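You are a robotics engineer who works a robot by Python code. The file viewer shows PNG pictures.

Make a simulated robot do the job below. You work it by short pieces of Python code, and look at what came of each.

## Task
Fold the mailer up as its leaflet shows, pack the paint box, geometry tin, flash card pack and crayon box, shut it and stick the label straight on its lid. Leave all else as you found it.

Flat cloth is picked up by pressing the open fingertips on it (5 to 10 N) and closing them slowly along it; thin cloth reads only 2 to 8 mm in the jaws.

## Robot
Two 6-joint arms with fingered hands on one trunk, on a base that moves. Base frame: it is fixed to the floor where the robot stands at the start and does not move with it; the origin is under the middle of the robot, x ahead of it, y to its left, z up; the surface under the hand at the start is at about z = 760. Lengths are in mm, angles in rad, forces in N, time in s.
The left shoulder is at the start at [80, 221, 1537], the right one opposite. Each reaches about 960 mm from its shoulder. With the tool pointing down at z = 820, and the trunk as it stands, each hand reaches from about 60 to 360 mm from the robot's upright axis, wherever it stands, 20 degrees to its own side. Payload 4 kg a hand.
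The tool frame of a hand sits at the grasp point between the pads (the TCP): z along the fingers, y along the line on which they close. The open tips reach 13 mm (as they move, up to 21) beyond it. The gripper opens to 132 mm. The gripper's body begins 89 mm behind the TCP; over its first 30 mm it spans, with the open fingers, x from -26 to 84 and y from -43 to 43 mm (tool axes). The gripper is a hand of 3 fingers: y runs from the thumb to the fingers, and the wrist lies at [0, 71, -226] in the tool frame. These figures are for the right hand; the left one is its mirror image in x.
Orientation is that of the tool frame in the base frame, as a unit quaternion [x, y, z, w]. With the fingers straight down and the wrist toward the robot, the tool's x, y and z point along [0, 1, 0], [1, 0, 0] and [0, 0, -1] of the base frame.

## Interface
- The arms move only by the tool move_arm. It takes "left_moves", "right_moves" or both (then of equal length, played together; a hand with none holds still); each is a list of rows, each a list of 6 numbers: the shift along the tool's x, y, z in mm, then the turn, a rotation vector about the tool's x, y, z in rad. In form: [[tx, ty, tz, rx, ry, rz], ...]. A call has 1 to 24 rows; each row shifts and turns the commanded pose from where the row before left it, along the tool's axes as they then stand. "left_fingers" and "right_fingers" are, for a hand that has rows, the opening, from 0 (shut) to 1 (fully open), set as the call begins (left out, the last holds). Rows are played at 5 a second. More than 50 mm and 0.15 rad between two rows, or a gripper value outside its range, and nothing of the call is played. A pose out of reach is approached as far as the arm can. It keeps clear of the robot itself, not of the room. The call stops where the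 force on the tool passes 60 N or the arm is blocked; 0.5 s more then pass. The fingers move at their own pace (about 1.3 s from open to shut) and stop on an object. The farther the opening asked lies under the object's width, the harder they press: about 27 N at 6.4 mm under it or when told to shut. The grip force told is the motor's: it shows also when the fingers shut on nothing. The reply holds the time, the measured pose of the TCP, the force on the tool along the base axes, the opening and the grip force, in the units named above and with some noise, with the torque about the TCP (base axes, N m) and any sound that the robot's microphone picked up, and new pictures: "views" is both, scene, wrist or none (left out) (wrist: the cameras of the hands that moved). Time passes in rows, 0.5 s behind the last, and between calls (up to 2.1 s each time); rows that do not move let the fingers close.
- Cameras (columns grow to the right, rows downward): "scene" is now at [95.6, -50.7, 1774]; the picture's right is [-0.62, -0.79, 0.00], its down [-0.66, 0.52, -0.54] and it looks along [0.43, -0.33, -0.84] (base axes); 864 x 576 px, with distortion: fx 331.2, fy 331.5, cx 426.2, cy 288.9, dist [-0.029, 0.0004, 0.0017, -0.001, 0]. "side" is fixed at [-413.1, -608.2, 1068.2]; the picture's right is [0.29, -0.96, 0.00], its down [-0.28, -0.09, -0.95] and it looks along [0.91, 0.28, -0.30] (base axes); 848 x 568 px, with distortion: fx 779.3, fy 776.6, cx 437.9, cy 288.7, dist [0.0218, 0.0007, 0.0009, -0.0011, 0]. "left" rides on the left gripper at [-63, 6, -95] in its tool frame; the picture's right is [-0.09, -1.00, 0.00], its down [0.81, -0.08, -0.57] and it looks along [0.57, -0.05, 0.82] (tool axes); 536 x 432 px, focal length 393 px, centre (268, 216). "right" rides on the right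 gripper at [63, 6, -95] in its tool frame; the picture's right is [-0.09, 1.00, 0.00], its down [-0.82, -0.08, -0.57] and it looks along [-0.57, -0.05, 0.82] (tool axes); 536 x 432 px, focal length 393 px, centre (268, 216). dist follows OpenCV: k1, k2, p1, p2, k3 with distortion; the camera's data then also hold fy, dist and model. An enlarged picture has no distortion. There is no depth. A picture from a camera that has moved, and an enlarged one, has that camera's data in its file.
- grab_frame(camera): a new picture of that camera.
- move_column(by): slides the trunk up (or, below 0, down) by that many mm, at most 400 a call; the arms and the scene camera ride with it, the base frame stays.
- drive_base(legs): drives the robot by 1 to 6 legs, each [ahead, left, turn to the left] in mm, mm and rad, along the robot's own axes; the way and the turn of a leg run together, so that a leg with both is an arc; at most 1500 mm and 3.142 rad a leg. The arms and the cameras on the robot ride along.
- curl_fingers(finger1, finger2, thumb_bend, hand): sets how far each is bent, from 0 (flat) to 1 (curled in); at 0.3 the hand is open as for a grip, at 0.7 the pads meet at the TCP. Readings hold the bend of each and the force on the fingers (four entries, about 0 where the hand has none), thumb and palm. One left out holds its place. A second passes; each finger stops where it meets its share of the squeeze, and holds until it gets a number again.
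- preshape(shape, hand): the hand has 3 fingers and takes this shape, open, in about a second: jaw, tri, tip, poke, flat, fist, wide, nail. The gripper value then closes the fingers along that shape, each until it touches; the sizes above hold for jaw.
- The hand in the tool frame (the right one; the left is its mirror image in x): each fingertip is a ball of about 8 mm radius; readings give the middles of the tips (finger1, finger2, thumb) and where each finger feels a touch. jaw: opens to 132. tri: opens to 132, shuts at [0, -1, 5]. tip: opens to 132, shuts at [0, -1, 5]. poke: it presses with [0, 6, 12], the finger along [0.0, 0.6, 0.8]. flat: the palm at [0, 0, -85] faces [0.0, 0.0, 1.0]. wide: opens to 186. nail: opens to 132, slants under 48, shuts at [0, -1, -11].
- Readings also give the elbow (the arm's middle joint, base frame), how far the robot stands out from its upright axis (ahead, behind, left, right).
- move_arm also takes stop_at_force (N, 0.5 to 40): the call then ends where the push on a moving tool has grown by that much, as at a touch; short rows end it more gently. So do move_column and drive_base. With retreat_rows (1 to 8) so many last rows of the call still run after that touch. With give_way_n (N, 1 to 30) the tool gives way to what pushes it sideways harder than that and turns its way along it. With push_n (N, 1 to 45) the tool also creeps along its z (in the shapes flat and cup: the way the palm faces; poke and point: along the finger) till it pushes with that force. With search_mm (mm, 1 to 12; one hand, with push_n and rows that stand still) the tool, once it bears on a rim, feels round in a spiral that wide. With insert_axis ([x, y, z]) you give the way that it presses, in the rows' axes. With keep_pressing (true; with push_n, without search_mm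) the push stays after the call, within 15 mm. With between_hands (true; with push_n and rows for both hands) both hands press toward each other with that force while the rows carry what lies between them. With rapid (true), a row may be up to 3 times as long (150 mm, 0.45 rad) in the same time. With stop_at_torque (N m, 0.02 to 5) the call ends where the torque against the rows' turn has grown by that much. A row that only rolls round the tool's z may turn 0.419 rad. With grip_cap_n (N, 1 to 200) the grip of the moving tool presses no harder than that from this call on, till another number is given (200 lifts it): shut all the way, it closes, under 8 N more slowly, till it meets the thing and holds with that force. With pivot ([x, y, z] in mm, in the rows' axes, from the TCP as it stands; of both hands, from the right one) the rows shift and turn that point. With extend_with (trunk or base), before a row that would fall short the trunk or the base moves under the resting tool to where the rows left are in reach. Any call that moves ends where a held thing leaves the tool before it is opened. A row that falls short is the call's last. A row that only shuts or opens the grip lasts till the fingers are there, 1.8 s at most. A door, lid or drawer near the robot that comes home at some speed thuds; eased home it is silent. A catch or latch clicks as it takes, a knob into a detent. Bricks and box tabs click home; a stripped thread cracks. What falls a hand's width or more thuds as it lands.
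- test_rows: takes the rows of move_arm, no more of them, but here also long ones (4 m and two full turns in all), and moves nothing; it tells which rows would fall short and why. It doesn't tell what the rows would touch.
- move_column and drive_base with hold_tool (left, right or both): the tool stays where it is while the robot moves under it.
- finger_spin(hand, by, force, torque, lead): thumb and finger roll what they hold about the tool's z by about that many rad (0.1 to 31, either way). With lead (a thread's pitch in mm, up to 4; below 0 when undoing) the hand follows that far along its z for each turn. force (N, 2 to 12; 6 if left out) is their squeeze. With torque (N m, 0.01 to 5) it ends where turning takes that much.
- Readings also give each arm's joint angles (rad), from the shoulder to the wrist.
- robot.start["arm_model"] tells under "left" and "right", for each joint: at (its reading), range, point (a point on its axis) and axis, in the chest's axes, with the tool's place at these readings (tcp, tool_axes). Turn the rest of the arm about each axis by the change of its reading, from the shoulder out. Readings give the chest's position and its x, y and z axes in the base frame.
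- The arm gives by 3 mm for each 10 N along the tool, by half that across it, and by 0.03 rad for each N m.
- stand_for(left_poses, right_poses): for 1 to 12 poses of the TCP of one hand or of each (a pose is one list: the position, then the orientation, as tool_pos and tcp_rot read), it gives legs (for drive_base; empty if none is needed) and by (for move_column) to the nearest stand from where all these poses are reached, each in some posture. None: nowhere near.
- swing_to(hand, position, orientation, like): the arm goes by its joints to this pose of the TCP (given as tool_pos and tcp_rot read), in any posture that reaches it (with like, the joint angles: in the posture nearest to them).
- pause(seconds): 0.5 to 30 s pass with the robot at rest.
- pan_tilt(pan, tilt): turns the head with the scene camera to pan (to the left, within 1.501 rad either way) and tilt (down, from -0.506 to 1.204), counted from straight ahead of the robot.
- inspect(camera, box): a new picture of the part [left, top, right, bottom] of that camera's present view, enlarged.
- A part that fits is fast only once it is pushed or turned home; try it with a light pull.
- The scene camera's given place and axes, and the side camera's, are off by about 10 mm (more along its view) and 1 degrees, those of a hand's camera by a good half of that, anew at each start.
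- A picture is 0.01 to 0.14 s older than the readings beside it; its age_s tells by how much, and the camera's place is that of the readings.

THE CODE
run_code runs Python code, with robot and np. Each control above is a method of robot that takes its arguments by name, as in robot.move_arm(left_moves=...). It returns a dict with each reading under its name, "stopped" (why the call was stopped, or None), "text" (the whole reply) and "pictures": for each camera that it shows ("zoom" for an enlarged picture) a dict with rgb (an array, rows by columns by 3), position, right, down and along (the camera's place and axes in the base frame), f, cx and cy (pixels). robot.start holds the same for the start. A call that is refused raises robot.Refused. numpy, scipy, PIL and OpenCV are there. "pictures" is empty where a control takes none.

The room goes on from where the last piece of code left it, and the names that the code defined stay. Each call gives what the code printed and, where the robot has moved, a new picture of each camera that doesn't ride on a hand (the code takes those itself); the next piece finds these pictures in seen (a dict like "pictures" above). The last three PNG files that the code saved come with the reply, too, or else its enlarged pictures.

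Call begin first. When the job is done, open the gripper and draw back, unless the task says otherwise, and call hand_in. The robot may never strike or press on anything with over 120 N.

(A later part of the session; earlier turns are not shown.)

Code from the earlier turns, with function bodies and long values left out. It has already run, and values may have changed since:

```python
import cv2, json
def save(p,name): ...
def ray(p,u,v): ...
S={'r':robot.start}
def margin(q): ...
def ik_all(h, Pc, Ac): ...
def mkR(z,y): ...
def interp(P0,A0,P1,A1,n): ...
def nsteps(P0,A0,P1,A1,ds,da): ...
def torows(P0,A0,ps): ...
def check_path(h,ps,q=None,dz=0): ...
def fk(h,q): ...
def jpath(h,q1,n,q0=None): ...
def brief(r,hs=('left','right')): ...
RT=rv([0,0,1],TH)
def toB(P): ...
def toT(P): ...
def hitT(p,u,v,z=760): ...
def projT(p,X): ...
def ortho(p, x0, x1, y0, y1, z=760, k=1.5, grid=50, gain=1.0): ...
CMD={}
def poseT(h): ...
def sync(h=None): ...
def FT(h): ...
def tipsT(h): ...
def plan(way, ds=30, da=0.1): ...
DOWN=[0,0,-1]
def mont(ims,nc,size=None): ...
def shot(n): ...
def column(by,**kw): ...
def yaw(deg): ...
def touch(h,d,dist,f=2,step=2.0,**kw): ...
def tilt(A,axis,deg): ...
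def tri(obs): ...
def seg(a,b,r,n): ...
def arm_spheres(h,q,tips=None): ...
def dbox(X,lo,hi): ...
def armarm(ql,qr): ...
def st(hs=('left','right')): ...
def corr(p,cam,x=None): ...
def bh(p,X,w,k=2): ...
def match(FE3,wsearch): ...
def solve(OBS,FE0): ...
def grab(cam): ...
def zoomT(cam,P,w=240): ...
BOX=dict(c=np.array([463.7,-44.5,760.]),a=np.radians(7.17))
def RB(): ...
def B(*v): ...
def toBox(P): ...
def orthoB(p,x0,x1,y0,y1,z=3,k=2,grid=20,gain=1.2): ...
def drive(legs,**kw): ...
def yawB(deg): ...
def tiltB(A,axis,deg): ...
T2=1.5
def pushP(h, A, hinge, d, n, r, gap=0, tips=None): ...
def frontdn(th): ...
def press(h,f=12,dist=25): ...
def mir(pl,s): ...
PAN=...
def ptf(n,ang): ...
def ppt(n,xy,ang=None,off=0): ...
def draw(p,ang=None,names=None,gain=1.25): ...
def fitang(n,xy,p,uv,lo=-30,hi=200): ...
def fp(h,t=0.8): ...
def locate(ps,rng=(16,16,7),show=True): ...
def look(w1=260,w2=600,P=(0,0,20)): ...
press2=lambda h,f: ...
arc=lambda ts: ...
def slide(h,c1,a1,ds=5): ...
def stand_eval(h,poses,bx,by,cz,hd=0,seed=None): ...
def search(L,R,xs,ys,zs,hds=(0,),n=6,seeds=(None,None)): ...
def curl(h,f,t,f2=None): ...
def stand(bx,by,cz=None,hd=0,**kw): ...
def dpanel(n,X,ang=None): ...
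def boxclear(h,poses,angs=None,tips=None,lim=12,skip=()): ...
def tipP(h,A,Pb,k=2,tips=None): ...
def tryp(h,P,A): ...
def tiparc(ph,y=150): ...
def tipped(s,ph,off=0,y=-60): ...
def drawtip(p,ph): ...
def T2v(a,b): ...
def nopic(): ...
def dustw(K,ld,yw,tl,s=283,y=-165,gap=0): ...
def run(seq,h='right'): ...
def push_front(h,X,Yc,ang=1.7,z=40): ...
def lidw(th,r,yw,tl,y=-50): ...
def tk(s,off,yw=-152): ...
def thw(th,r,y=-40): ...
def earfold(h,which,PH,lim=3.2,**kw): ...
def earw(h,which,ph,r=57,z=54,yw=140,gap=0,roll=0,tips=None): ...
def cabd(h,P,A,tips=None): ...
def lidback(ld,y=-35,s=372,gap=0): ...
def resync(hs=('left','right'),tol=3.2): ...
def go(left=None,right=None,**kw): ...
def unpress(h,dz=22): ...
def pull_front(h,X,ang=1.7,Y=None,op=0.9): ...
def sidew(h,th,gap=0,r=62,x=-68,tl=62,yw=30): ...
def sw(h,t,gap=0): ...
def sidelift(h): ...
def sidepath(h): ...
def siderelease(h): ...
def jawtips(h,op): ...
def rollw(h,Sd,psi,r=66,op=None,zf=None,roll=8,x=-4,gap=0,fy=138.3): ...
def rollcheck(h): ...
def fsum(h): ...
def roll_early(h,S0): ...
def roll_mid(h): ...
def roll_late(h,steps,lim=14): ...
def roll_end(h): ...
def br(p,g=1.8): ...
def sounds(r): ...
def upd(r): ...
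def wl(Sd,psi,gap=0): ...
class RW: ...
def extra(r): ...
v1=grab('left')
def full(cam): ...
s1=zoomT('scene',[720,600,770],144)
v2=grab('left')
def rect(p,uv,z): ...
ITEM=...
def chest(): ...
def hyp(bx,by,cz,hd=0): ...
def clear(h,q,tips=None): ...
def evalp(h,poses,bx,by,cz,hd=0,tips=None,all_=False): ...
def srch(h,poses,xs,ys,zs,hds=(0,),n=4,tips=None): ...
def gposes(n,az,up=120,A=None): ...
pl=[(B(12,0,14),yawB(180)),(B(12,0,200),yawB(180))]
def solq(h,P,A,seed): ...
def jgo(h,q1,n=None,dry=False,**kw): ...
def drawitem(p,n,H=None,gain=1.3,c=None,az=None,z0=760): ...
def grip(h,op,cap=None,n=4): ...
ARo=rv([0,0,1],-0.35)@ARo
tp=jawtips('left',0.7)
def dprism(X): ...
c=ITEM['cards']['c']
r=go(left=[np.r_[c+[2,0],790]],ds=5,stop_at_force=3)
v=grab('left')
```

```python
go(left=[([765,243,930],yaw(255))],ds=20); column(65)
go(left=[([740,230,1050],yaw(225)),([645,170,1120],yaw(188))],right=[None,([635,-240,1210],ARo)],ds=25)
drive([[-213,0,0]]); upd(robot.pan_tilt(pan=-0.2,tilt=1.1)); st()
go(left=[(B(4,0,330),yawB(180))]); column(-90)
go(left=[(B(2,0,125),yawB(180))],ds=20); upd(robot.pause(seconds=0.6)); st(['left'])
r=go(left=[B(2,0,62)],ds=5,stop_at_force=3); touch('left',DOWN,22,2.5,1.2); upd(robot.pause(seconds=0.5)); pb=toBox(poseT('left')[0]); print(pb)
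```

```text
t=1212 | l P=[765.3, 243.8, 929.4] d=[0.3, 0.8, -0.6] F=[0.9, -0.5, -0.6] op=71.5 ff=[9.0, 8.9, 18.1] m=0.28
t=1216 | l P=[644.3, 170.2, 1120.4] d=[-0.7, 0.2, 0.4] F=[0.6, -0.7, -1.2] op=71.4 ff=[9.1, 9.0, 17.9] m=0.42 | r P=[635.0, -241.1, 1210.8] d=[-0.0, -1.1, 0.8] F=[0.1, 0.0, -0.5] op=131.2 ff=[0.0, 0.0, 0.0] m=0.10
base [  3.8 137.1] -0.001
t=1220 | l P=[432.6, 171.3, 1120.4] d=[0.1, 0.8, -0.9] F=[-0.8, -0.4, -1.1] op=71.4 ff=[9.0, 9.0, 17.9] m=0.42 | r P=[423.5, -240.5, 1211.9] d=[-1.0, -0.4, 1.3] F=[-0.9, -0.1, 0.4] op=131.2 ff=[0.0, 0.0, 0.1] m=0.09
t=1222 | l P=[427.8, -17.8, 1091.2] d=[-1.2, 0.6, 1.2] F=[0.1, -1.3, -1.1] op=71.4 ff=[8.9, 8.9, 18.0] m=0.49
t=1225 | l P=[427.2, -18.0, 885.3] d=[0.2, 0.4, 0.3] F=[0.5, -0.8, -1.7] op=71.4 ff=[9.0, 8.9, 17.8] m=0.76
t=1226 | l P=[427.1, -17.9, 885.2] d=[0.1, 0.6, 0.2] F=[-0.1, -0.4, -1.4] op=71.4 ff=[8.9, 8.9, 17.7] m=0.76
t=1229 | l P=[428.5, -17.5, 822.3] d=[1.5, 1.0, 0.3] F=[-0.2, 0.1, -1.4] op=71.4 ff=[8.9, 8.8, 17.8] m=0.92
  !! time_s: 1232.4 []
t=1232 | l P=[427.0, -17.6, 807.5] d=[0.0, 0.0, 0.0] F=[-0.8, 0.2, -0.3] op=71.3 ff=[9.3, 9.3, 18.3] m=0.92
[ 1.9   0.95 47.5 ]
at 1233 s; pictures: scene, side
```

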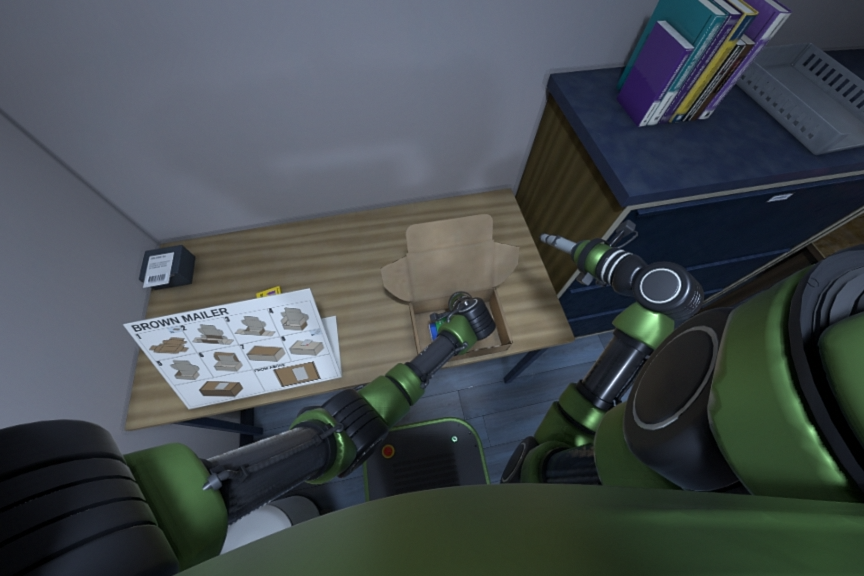

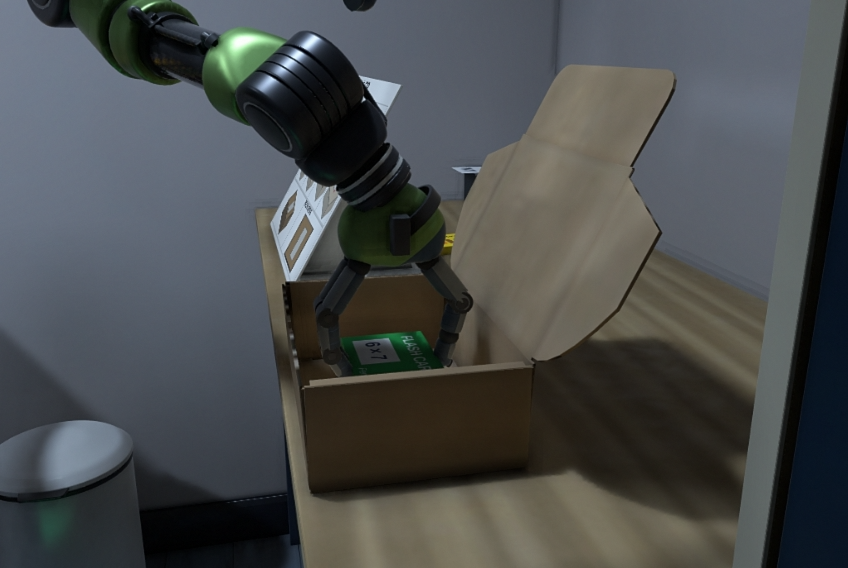

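```python
grip('left',0.66,None,5)
go(left=[B(2,0,90)],ds=6,stop_at_force=3); go(left=[B(0,0,200)],ds=20); upd(robot.pause(seconds=0.6))
b=grab('left'); save(cv2.resize(br(b,1.2),None,fx=1.5,fy=1.5),'b.png')
go(left=[([430,60,1030],yaw(190))]); column(90)
go(left=[([450,170,1120],yaw(215))],right=[([425,-195,1210],ARo)])
drive([[240,0,0]]); upd(robot.pan_tilt(pan=0.35,tilt=1.05)); st()
c=ITEM['crayon']['c']; Ac=yaw(281.5)
go(left=[([700,480,1060],yaw(255)),(np.r_[c+[60,10],960],Ac),np.r_[c+[30,5],880],np.r_[c,830],np.r_[c,774]],dry=True)
```

```text
t=1235 | l P=[426.9, -17.5, 807.6] d=[-0.2, 0.1, 0.1] F=[0.4, -0.2, 0.2] op=86.0 ff=[0.0, 0.1, 0.0] m=0.92
  grip 0.1 [0.0, 0.1, 0.0, 0.0, 0.0, 0.0] tips [[-11.5, 52.0, 5.1], [12.9, 52.0, 5.3], [-0.6, -53.2, 3.6]]
t=1237 | l P=[428.4, -17.6, 849.9] d=[1.4, 0.8, -0.1] F=[-0.4, 0.3, 0.1] op=86.0 ff=[0.0, 0.1, 0.0] m=0.85
t=1239 | l P=[425.7, -18.1, 960.2] d=[0.7, 0.4, 0.2] F=[0.3, -0.4, 0.2] op=86.0 ff=[0.0, 0.1, 0.0] m=0.58
t=1241 | l P=[431.0, 60.0, 1030.1] d=[1.0, 0.0, 0.1] F=[0.7, 0.1, -1.2] op=86.0 ff=[0.1, 0.0, 0.1] m=0.36
t=1244 | l P=[449.6, 170.7, 1123.4] d=[-0.4, 0.7, 3.4] F=[-0.3, 0.4, 0.4] op=86.0 ff=[0.0, 0.1, 0.1] m=0.22 | r P=[424.1, -196.6, 1210.7] d=[-0.9, -1.6, 0.7] F=[-0.3, -0.5, 0.4] op=131.2 ff=[0.0, 0.0, 0.0] m=0.03
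base [240.7 138.1] 0.004
t=1248 | l P=[689.2, 170.6, 1121.5] d=[-2.6, 1.8, 0.8] F=[0.6, 0.3, 0.2] op=86.0 ff=[0.0, 0.1, 0.1] m=0.22 | r P=[661.9, -196.2, 1211.8] d=[-1.6, -0.0, 1.4] F=[0.2, -0.2, 0.2] op=131.2 ff=[0.0, 0.0, 0.0] m=0.03
[resync left 3.4 mm 0.002]
left min margin 0.22 at row 1/23 [-0.59  0.06  0.    2.02 -0.68 -1.79 -2.13] end [ 0.34  0.03  0.    1.02 -0.8  -1.09 -1.31]
left clearance {'leaf': -4, 'cab': 477, 'wall': 185, 'table': 96}
arm-arm 225
every row is in reach
at 1248 s; pictures: scene, side, b.png
```

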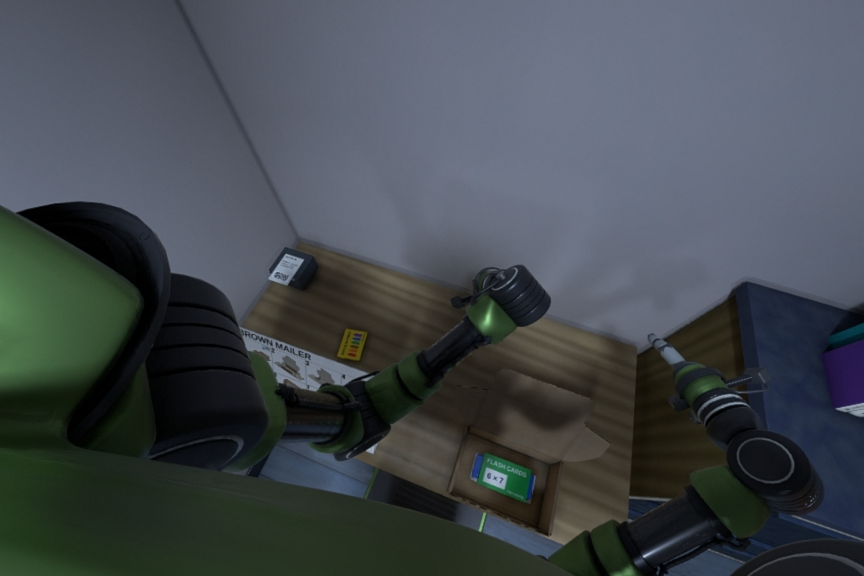

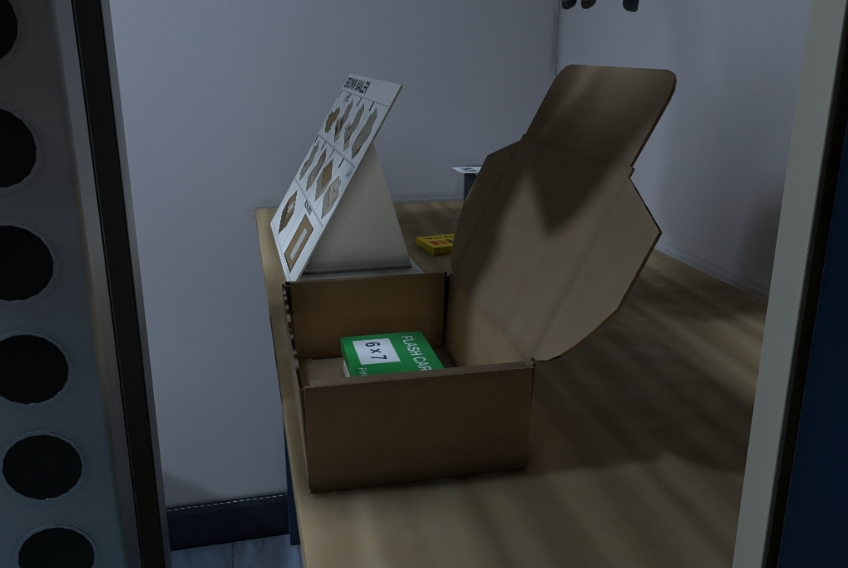

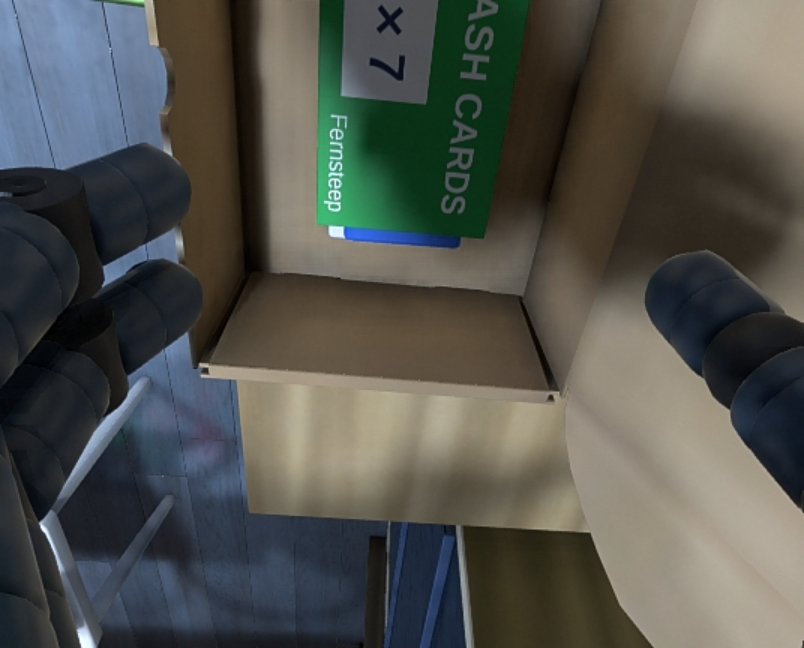

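```python
pd=grab('side')
try: print(tri([(pl,319,336),(pd,401,84)]))
except Exception as e: print(e)
tp=jawtips('left',0.7)
for az,tl in ((281.5,0),(101.5,0)):
    print(az,tl); srch('left',gposes('crayon',az,50),(140,180,220,260,300),(0,60,140,255),(1579,),(0,),6,tp)
```

```text
list indices must be integers or slices, not str
281.5 0
  score 24 base(220,0) cz 1579 hd 0.00  m 0.55 cl 24 el 216 [0.65, 0.34, 0.0, 0.58, -0.93, -0.81, -1.4]
  score 19 base(300,0) cz 1579 hd 0.00  m 0.46 cl 19 el 156 [0.79, 0.1, 0.0, 0.92, 2.29, 0.79, 1.53]
  score 19 base(140,140) cz 1579 hd 0.00  m 0.44 cl 19 el 210 [0.26, 0.4, 0.0, 0.47, -0.85, -1.02, -1.11]
  score 18 base(260,0) cz 1579 hd 0.00  m 0.47 cl 18 el 184 [0.72, 0.2, 0.0, 0.79, 2.26, 0.81, 1.62]
  score 18 base(180,60) cz 1579 hd 0.00  m 0.53 cl 18 el 212 [0.48, 0.35, 0.0, 0.56, -0.9, -0.92, -1.28]
  score 9 base(140,255) cz 1579 hd 0.00  m 0.41 cl 9 el 179 [-0.02, 0.32, 0.0, 0.61, 2.41, 1.22, 2.16]
101.5 0
  score 21 base(260,60) cz 1579 hd 0.00  m 0.36 cl 21 el 231 [0.91, 0.37, 0.0, 0.52, 0.52, -1.41, 0.64]
  score 18 base(300,60) cz 1579 hd 0.00  m 0.30 cl 18 el 205 [0.99, 0.26, 0.0, 0.71, 0.47, -1.51, 0.62]
  score 10 base(180,140) cz 1579 hd 0.00  m 0.46 cl 10 el 226 [0.63, 0.39, 0.0, 0.5, 0.65, -1.29, 0.82]
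  score 2 base(220,140) cz 1579 hd 0.00  m 0.44 cl 2 el 192 [0.7, 0.23, 0.0, 0.74, 0.61, -1.39, 0.83]
  score 1 base(300,140) cz 1579 hd 0.00  m 0.33 cl 1 el 137 [0.85, 0.04, 0.0, 1.0, 0.53, -1.52, 0.76]
  score -1 base(260,140) cz 1579 hd 0.00  m 0.38 cl -1 el 163 [0.77, 0.12, 0.0, 0.89, 0.57, -1.46, 0.81]
at 1248 s; pictures: none, as the robot has not moved
```

```python
def hitY(p,u,v,Y):
    c0,w0=ray(p,u,v); c0=toT(c0); w0=RT.T@w0; return c0+w0*(Y-c0[1])/w0[1]
print(hitY(pd,401,84,335),hitY(pd,349,74,762))
for z in (1020,1030): print([hitT(s1,u,v,z) for u,v in ((103,491),(363,574))])
e=np.array([np.cos(np.radians(11.5)),np.sin(np.radians(11.5))]); cg=c+22*e
ps=[(np.r_[cg,774],Ac),(np.r_[cg+[10,0],830],Ac)]
srch('left',ps,(150,170,190,210),(60,100,138),(1579,),(0,),12,tp); 
```

```text
[ 494.62  335.   1026.84] [ 474.5   762.   1026.28]
[array([ 484.87,  613.28, 1020.  ]), array([ 493.35,  497.77, 1020.  ])]
[array([ 482.54,  609.19, 1030.  ]), array([ 490.91,  495.14, 1030.  ])]
  score 41 base(190,60) cz 1579 hd 0.00  m 0.39 cl 41 el 231 [0.47, 0.43, 0.0, 0.42, 2.21, 0.88, 1.93]
  score 39 base(170,100) cz 1579 hd 0.00  m 0.35 cl 39 el 229 [0.37, 0.45, 0.0, 0.39, 2.23, 0.94, 2.0]
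  score 31 base(210,60) cz 1579 hd 0.00  m 0.49 cl 31 el 212 [0.5, 0.32, 0.0, 0.61, 2.25, 0.92, 1.83]
  score 28 base(170,138) cz 1579 hd 0.00  m 0.47 cl 28 el 211 [0.28, 0.36, 0.0, 0.54, 2.29, 1.03, 1.99]
  score 28 base(190,100) cz 1579 hd 0.00  m 0.48 cl 28 el 209 [0.39, 0.32, 0.0, 0.6, 2.28, 0.98, 1.91]
  score 22 base(210,100) cz 1579 hd 0.00  m 0.69 cl 22 el 190 [0.41, 0.24, 0.0, 0.73, -0.85, -1.0, -1.29]
  score 21 base(190,138) cz 1579 hd 0.00  m 0.66 cl 21 el 192 [0.3, 0.26, 0.0, 0.69, -0.83, -1.06, -1.21]
  score 17 base(210,138) cz 1579 hd 0.00  m 0.77 cl 17 el 174 [0.31, 0.19, 0.0, 0.8, -0.82, -1.07, -1.25]
at 1248 s; pictures: none, as the robot has not moved
```

```python
stand(172,100); st(); print(clear('right',np.array(S['r']['right_joint angles'])))
go(left=[([680,450,1090],yaw(250)),(np.r_[c+[70,10],960],Ac),np.r_[cg+[15,3],870]],left_fingers=0.70); upd(robot.pause(seconds=0.8)); st(['left'])
go(left=[np.r_[cg,820],np.r_[cg,774]],dry=True)
v=grab('left'); save(cv2.resize(drawitem(v,'crayon'),None,fx=1.6,fy=1.6),'a.png')
```

```text
base [173.4 105.6] 0.001
t=1250 | l P=[623.4, 133.7, 1120.6] d=[0.0, 0.0, 0.0] F=[0.1, 0.3, -0.1] op=86.0 ff=[0.0, 0.1, 0.1] m=0.22 | r P=[596.9, -231.8, 1210.6] d=[0.0, 0.0, 0.0] F=[-0.1, 0.2, 0.0] op=131.2 ff=[0.1, 0.1, 0.1] m=0.03
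{'leaf': np.float64(469.88822549554845), 'cab': np.float64(56.4815917992687), 'wall': np.float64(301.80832559353587), 'table': np.float64(413.00972767537144)}
t=1256 | l P=[647.9, 546.2, 872.3] d=[-1.8, -0.9, 2.3] F=[0.2, -0.9, -0.6] op=91.3 ff=[0.0, 0.0, 0.0] m=0.73
t=1257 | l P=[648.2, 546.0, 872.3] d=[-1.6, -1.1, 2.3] F=[0.9, 1.1, 0.1] op=91.3 ff=[0.0, 0.0, 0.0] m=0.73
left min margin 0.44 at row 4/4 [ 0.36  0.41  0.    0.47 -0.88 -0.97 -1.18] end [ 0.36  0.41  0.    0.47 -0.88 -0.97 -1.18]
left clearance {'leaf': 29, 'cab': 676, 'wall': 224, 'table': 96}
arm-arm 314
every row is in reach
at 1257 s; pictures: scene, side, a.png
```

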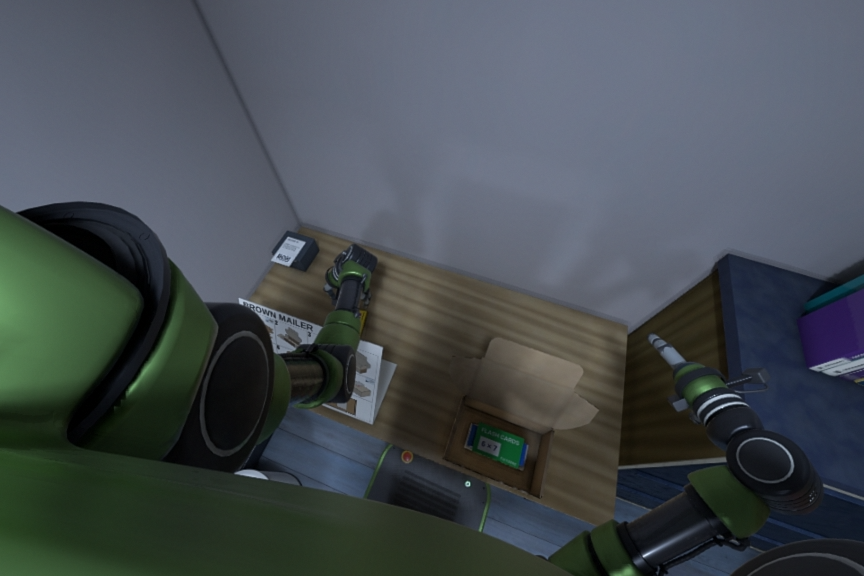

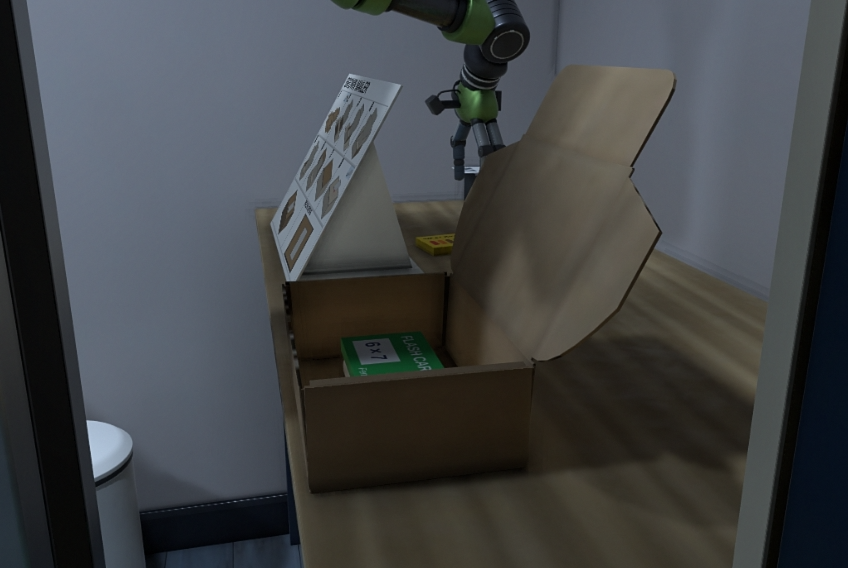

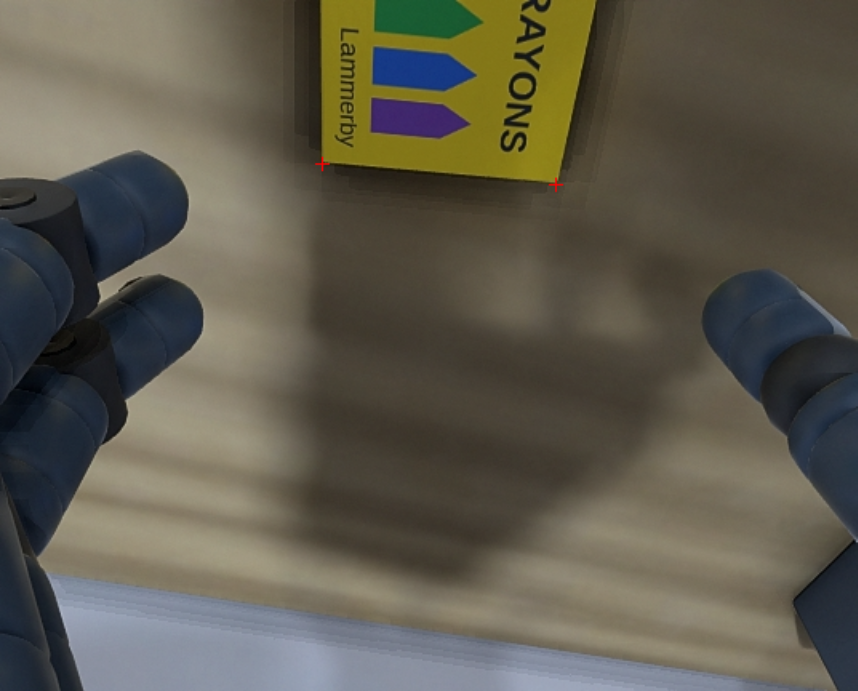

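```python
r=go(left=[np.r_[cg+[1,1],820],np.r_[cg+[1,1],792]],ds=6,stop_at_force=3); assert not r['stopped']
a=zoomT('side',[510,430,1040],260); save(br(a,1.5),'a.png'); print(clear('left',np.array(S['r']['left_joint angles'])))
```

```text
t=1260 | l P=[635.2, 544.6, 793.5] d=[-0.6, -0.5, 1.5] F=[0.3, 0.3, -1.0] op=91.3 ff=[0.0, 0.0, 0.0] m=0.68
{'leaf': np.float64(28.786450710488126), 'cab': np.float64(684.9794805785674), 'wall': np.float64(231.80743188243162), 'table': np.float64(115.68219190773323)}
at 1260 s; pictures: scene, side, a.png
```

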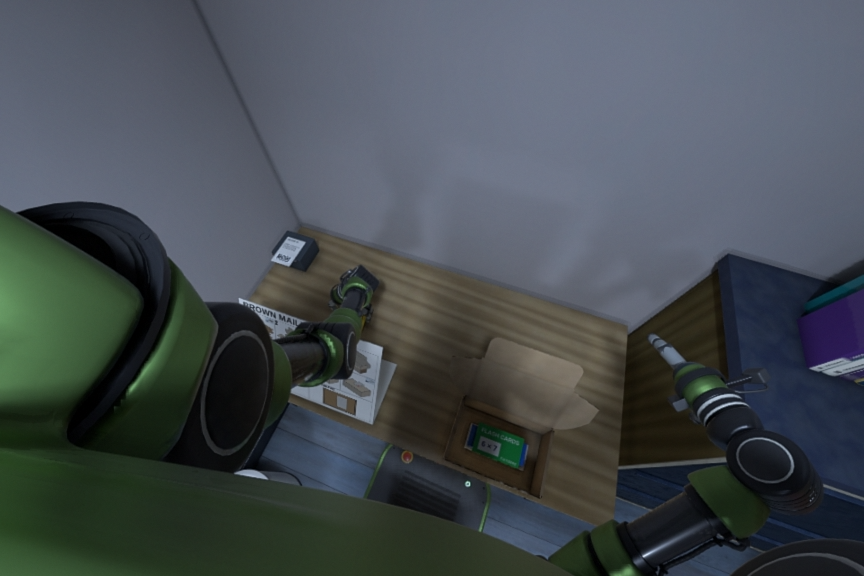

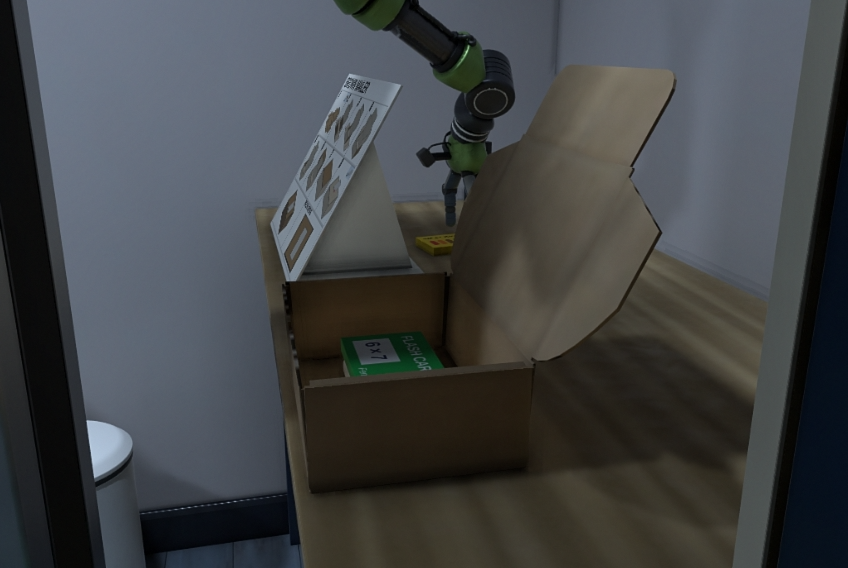

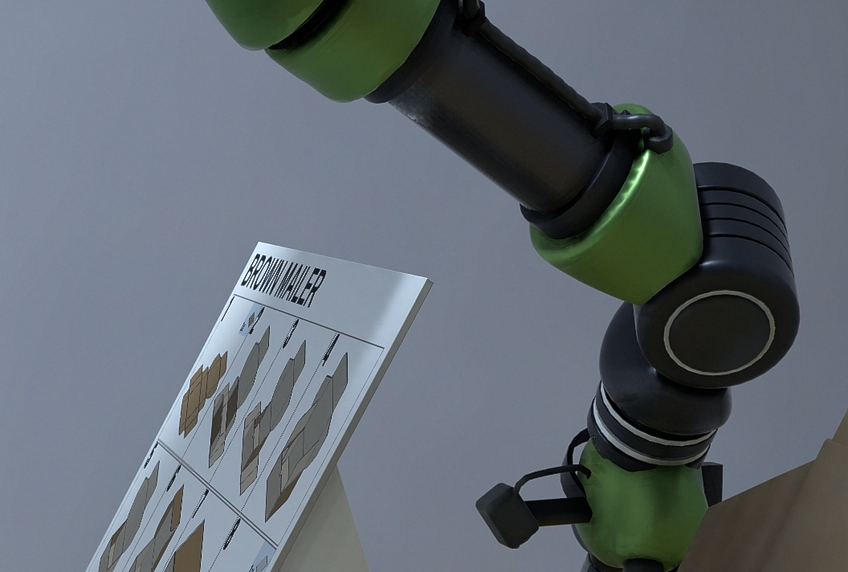

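```python
cg=c+14*e
go(left=[np.r_[cg+[0.5,0.5],790]],ds=5); touch('left',DOWN,22,2,1.5)
assert poseT('left')[0][2]<776.5
grip('left',0.0,16,6)
go(left=[CMD['left'][0]+[6,0,25]],ds=6); upd(robot.pause(seconds=0.8)); st(['left']); print(S['r']['left_torque'])
v=grab('left'); save(cv2.resize(br(v,1.2),None,fx=1.5,fy=1.5),'a.png')
```

```text
t=1261 | l P=[626.2, 543.2, 792.2] d=[-1.2, 0.3, 2.2] F=[0.8, -0.9, -0.7] op=91.3 ff=[0.0, 0.1, 0.0] m=0.72
  !! time_s: 1264.6 []
t=1265 | l P=[626.7, 543.6, 773.0] d=[0.0, 0.0, 0.0] F=[-0.5, -0.7, 0.4] op=91.3 ff=[0.1, 0.2, 0.1] m=0.54
t=1267 | l P=[626.6, 543.6, 773.0] d=[-0.1, -0.0, 0.0] F=[0.2, -0.0, 0.0] op=67.6 ff=[8.7, 8.4, 16.4] m=0.54
  grip 16.1 [8.7, 8.4, 0.0, 0.0, 16.4, 0.0] tips [[-12.2, 44.1, 5.3], [11.0, 43.7, 4.8], [0.6, -40.5, 4.1]]
t=1268 | l P=[631.9, 541.4, 799.1] d=[-0.8, -2.2, 1.1] F=[-0.3, -0.8, -1.1] op=67.1 ff=[8.2, 8.4, 16.5] m=0.75
t=1269 | l P=[631.8, 541.5, 799.2] d=[-0.9, -2.1, 1.2] F=[-0.2, -0.5, -0.2] op=67.1 ff=[8.2, 8.3, 16.4] m=0.75
[0.01, -0.03, -0.02]
at 1269 s; pictures: scene, side, a.png
```

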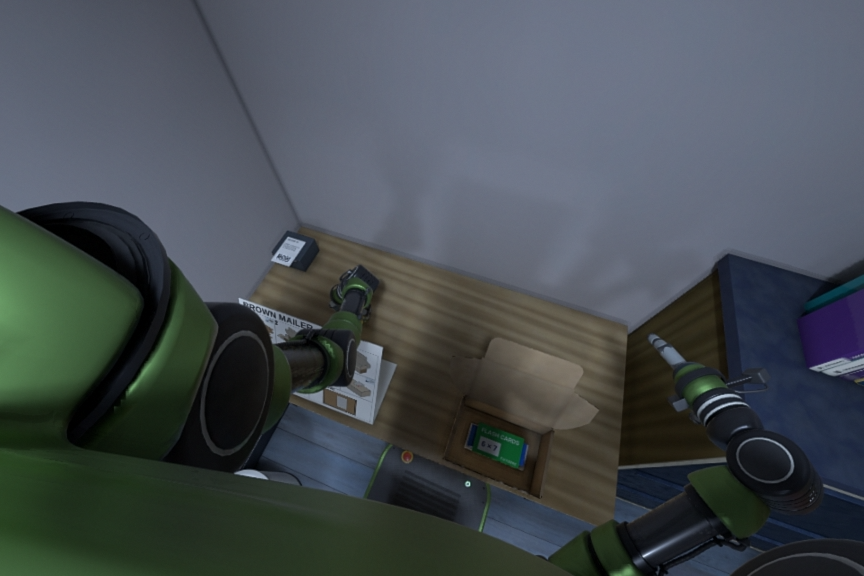

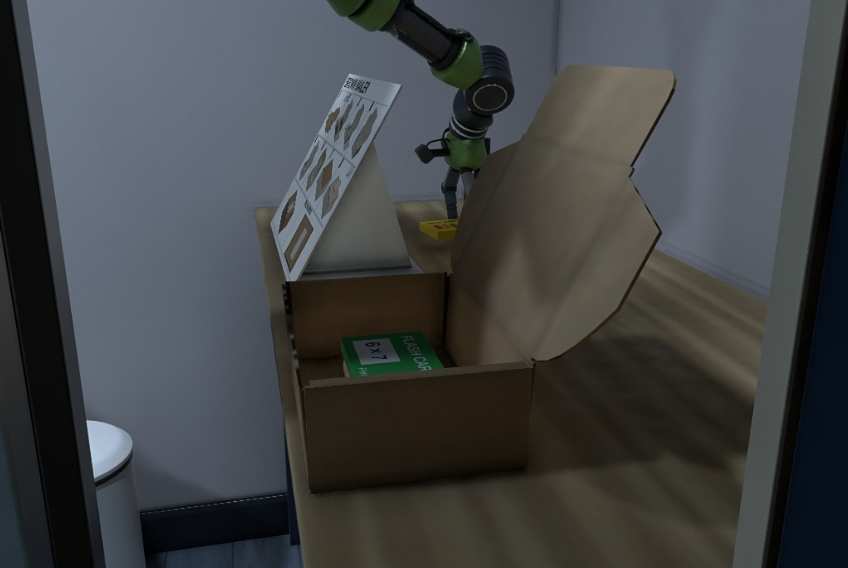

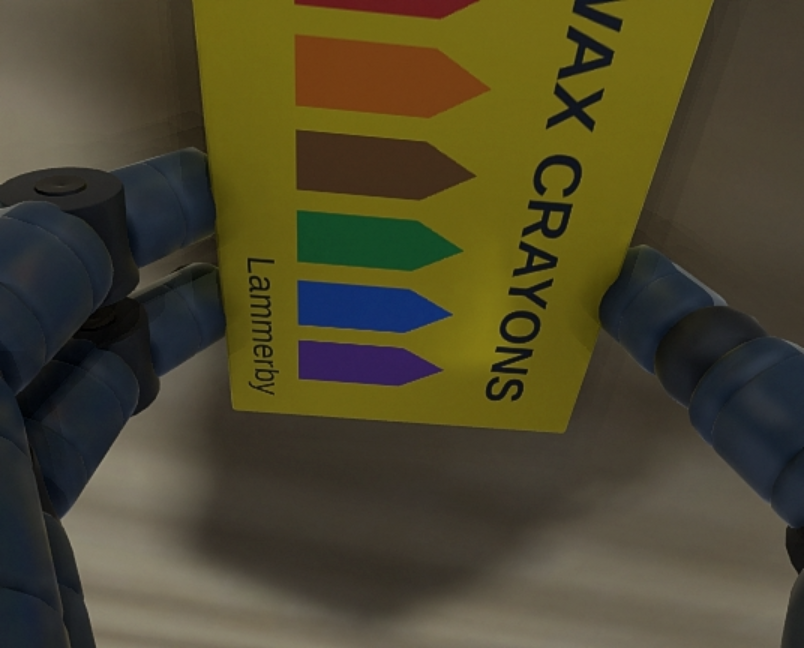

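```python
go(left=[([680,540,880],Ac),([700,470,1040],yaw(250)),([610,160,1120],yaw(188))],ds=24)
drive([[-170,32,0]]); upd(robot.pan_tilt(pan=-0.2,tilt=1.1))
go(right=[([423,-245,1210],ARo)],quiet=True); st()
go(left=[(B(2,-14,330),yawB(180))]); column(-90)
go(left=[(B(2,-14,125),yawB(180))],ds=20); upd(robot.pause(seconds=0.6)); st(['left'])
r=go(left=[B(2,-14,82)],ds=5,stop_at_force=3); touch('left',DOWN,24,2.5,1.2); upd(robot.pause(seconds=0.5)); pb=toBox(poseT('left')[0]); print(pb)
```

```text
t=1276 | l P=[610.9, 155.5, 1117.0] d=[0.9, -4.5, -3.0] F=[0.5, 0.4, 0.2] op=67.1 ff=[8.2, 8.3, 16.4] m=0.42
base [  7.7 135.7] 0.006
[resync right 5.2 mm 0.004]
t=1280 | l P=[442.1, 186.0, 1117.6] d=[-3.8, 1.3, 1.7] F=[0.3, -0.2, -1.1] op=67.1 ff=[8.3, 8.3, 16.6] m=0.42 | r P=[424.1, -244.9, 1211.0] d=[1.1, 0.1, 1.0] F=[0.2, -0.3, -0.1] op=131.2 ff=[0.0, 0.1, 0.1] m=0.10
t=1283 | l P=[421.6, -31.9, 1090.5] d=[-5.8, 0.6, 0.5] F=[1.4, -0.3, -1.3] op=67.0 ff=[8.0, 8.2, 16.3] m=0.48
t=1287 | l P=[426.2, -31.9, 883.4] d=[-1.2, 0.6, -1.6] F=[-1.2, -0.3, -0.5] op=67.0 ff=[8.1, 8.3, 16.3] m=0.76
t=1287 | l P=[425.8, -31.9, 883.3] d=[-1.6, 0.5, -1.7] F=[-0.1, -0.3, -0.8] op=67.0 ff=[8.1, 8.2, 16.2] m=0.76
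t=1290 | l P=[426.6, -31.8, 841.8] d=[-0.9, 0.6, -0.2] F=[-0.0, 0.4, -0.5] op=67.0 ff=[8.0, 8.1, 16.3] m=0.86
  !! time_s: 1294.3 []
t=1294 | l P=[426.2, -31.8, 820.2] d=[0.0, 0.0, 0.0] F=[0.1, 0.0, -0.3] op=67.1 ff=[8.4, 8.2, 16.7] m=0.91
[  0.6  -13.17  60.2 ]
at 1295 s; pictures: scene, side
```

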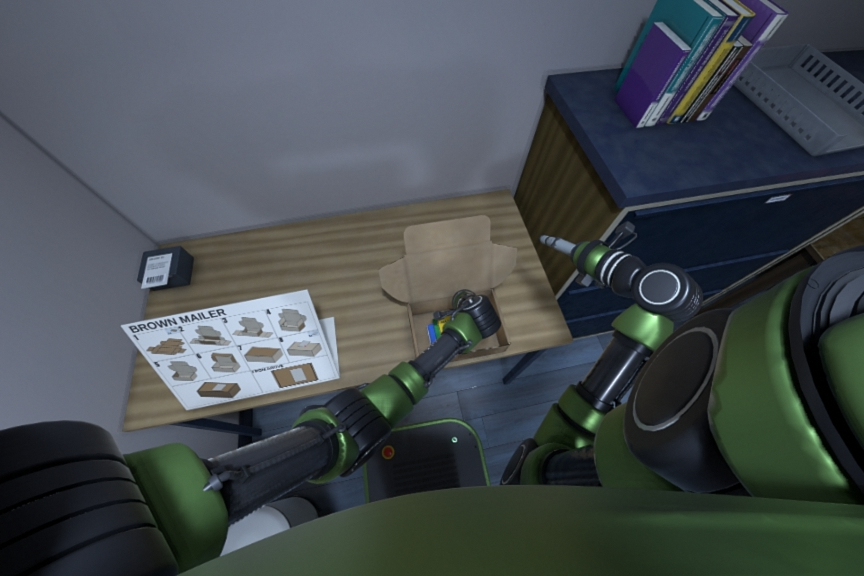

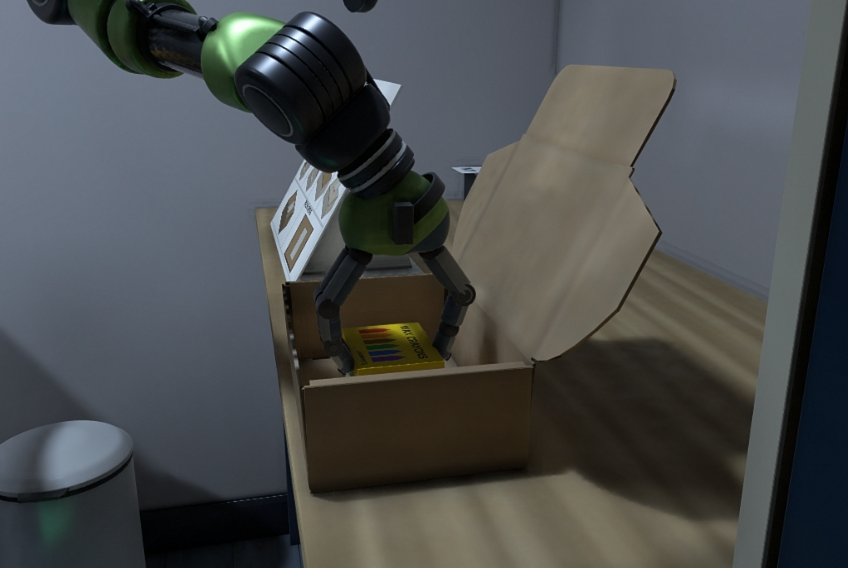

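```python
grip('left',0.64,None,5)
go(left=[B(1,-13,100)],ds=6,stop_at_force=3); go(left=[B(0,0,200)],ds=20); upd(robot.pause(seconds=0.6))
b=grab('left'); save(cv2.resize(br(b,1.2),None,fx=1.5,fy=1.5),'b.png')
go(left=[([420,120,1030],yaw(190))]); column(90)
save(draw(zoomT('side',B(60,0,120),520)),'a.png')
for k,v_ in PAN.items():
    if k in('K','lid','tuck','DL','DR','F'): print(k,v_)
```

```text
t=1297 | l P=[426.1, -31.7, 820.3] d=[-0.2, 0.1, 0.1] F=[0.5, 0.1, -0.1] op=83.6 ff=[0.1, 0.0, 0.1] m=0.91
  grip 0.1 [0.1, 0.0, 0.1, 0.0, 0.1, 0.0] tips [[-12.5, 49.8, 4.7], [11.5, 50.8, 5.1], [-0.4, -50.7, 3.7]]
t=1299 | l P=[426.7, -28.7, 859.5] d=[0.3, 2.7, -0.5] F=[-1.0, -0.6, 0.4] op=83.6 ff=[0.0, 0.1, 0.0] m=0.82
t=1300 | l P=[426.7, -16.7, 960.5] d=[1.7, 1.8, 0.5] F=[-0.4, 0.6, 0.6] op=83.6 ff=[0.0, 0.0, 0.0] m=0.57
t=1303 | l P=[420.2, 121.4, 1029.9] d=[0.2, 1.4, -0.1] F=[-0.9, 0.0, 0.5] op=83.6 ff=[0.0, 0.1, 0.0] m=0.38
F ('base', (-82.5, 0), (0, 1, 0), [(-82.5, -126), (-165, -126), (-165, 126), (-82.5, 126)])
K ('base', (82.5, 0), (0, -1, 0), [(82.5, -126), (165.5, -126), (165.5, 126), (82.5, 126)])
lid ('K', (165.5, 0), (0, -1, 0), [(165.5, -118), (325.5, -118), (325.5, 118), (165.5, 118)])
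tuck ('lid', (325.5, 0), (0, -1, 0), [(325.5, -113), (385, -113), (398, -107), (403.5, -93), (403.5, 93), (398, 107), (385, 113), (325.5, 113)])
DL ('lid', (0, 118), (1, 0, 0), [(167.5, 118), (170, 133), (180, 149), (200, 168), (236, 191.5), (293, 191.5), (319, 118)])
DR ('lid', (0, -118), (-1, 0, 0), [(167.5, -118), (170, -133), (180, -149), (200, -168), (236, -191.5), (293, -191.5), (319, -118)])
at 1305 s; pictures: scene, side, b.png, a.png
```

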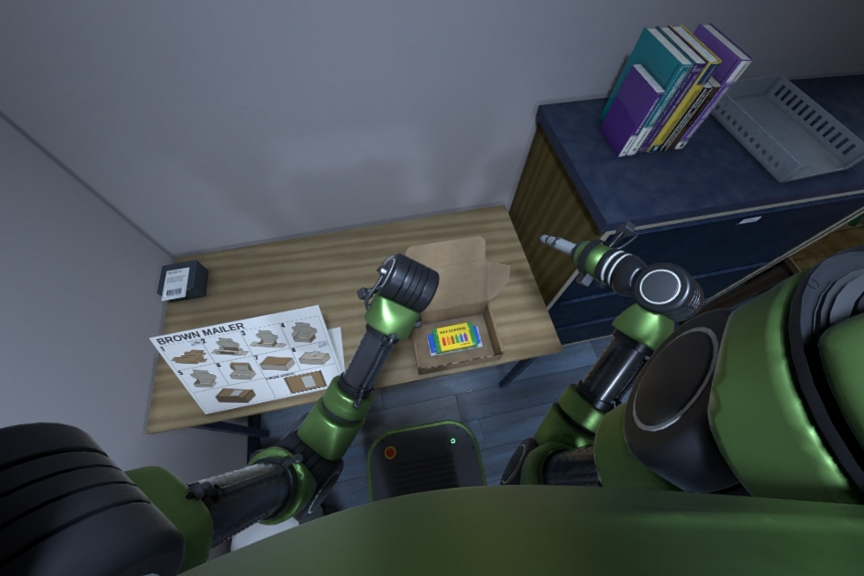

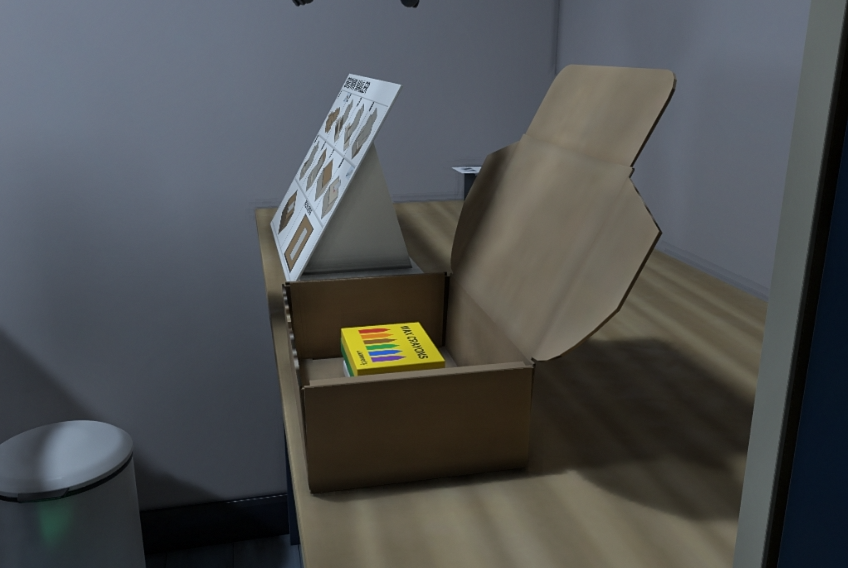

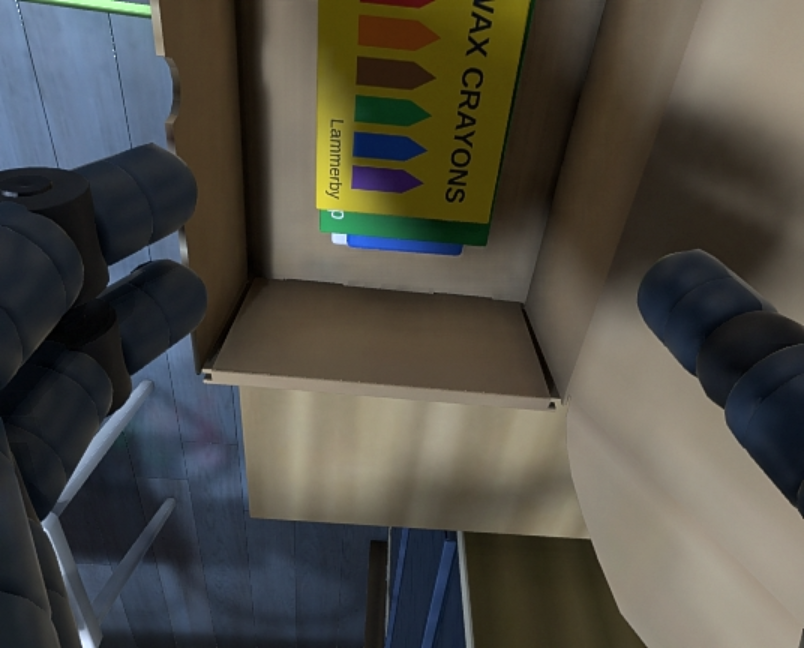

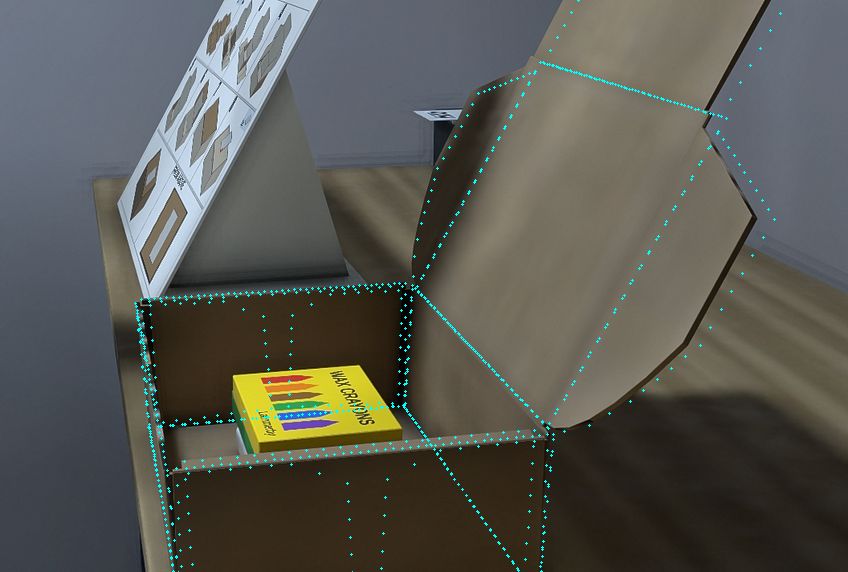

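```python
from scipy.optimize import least_squares
sd=grab('side'); sz=zoomT('side',B(130,0,190),380); sc=zoomT('scene',B(70,0,120),200)
save(br(sz,1.4),'a.png'); save(draw(sc,{'lid':-23}),'b.png'); save(draw(sz,{'lid':-23}),'c.png'); print(BOX,T2)
```

```text
{'c': array([425. , -18.5, 760. ]), 'a': np.float64(0.029670597283903602)} 1.5
at 1305 s; pictures: a.png, b.png, c.png
```

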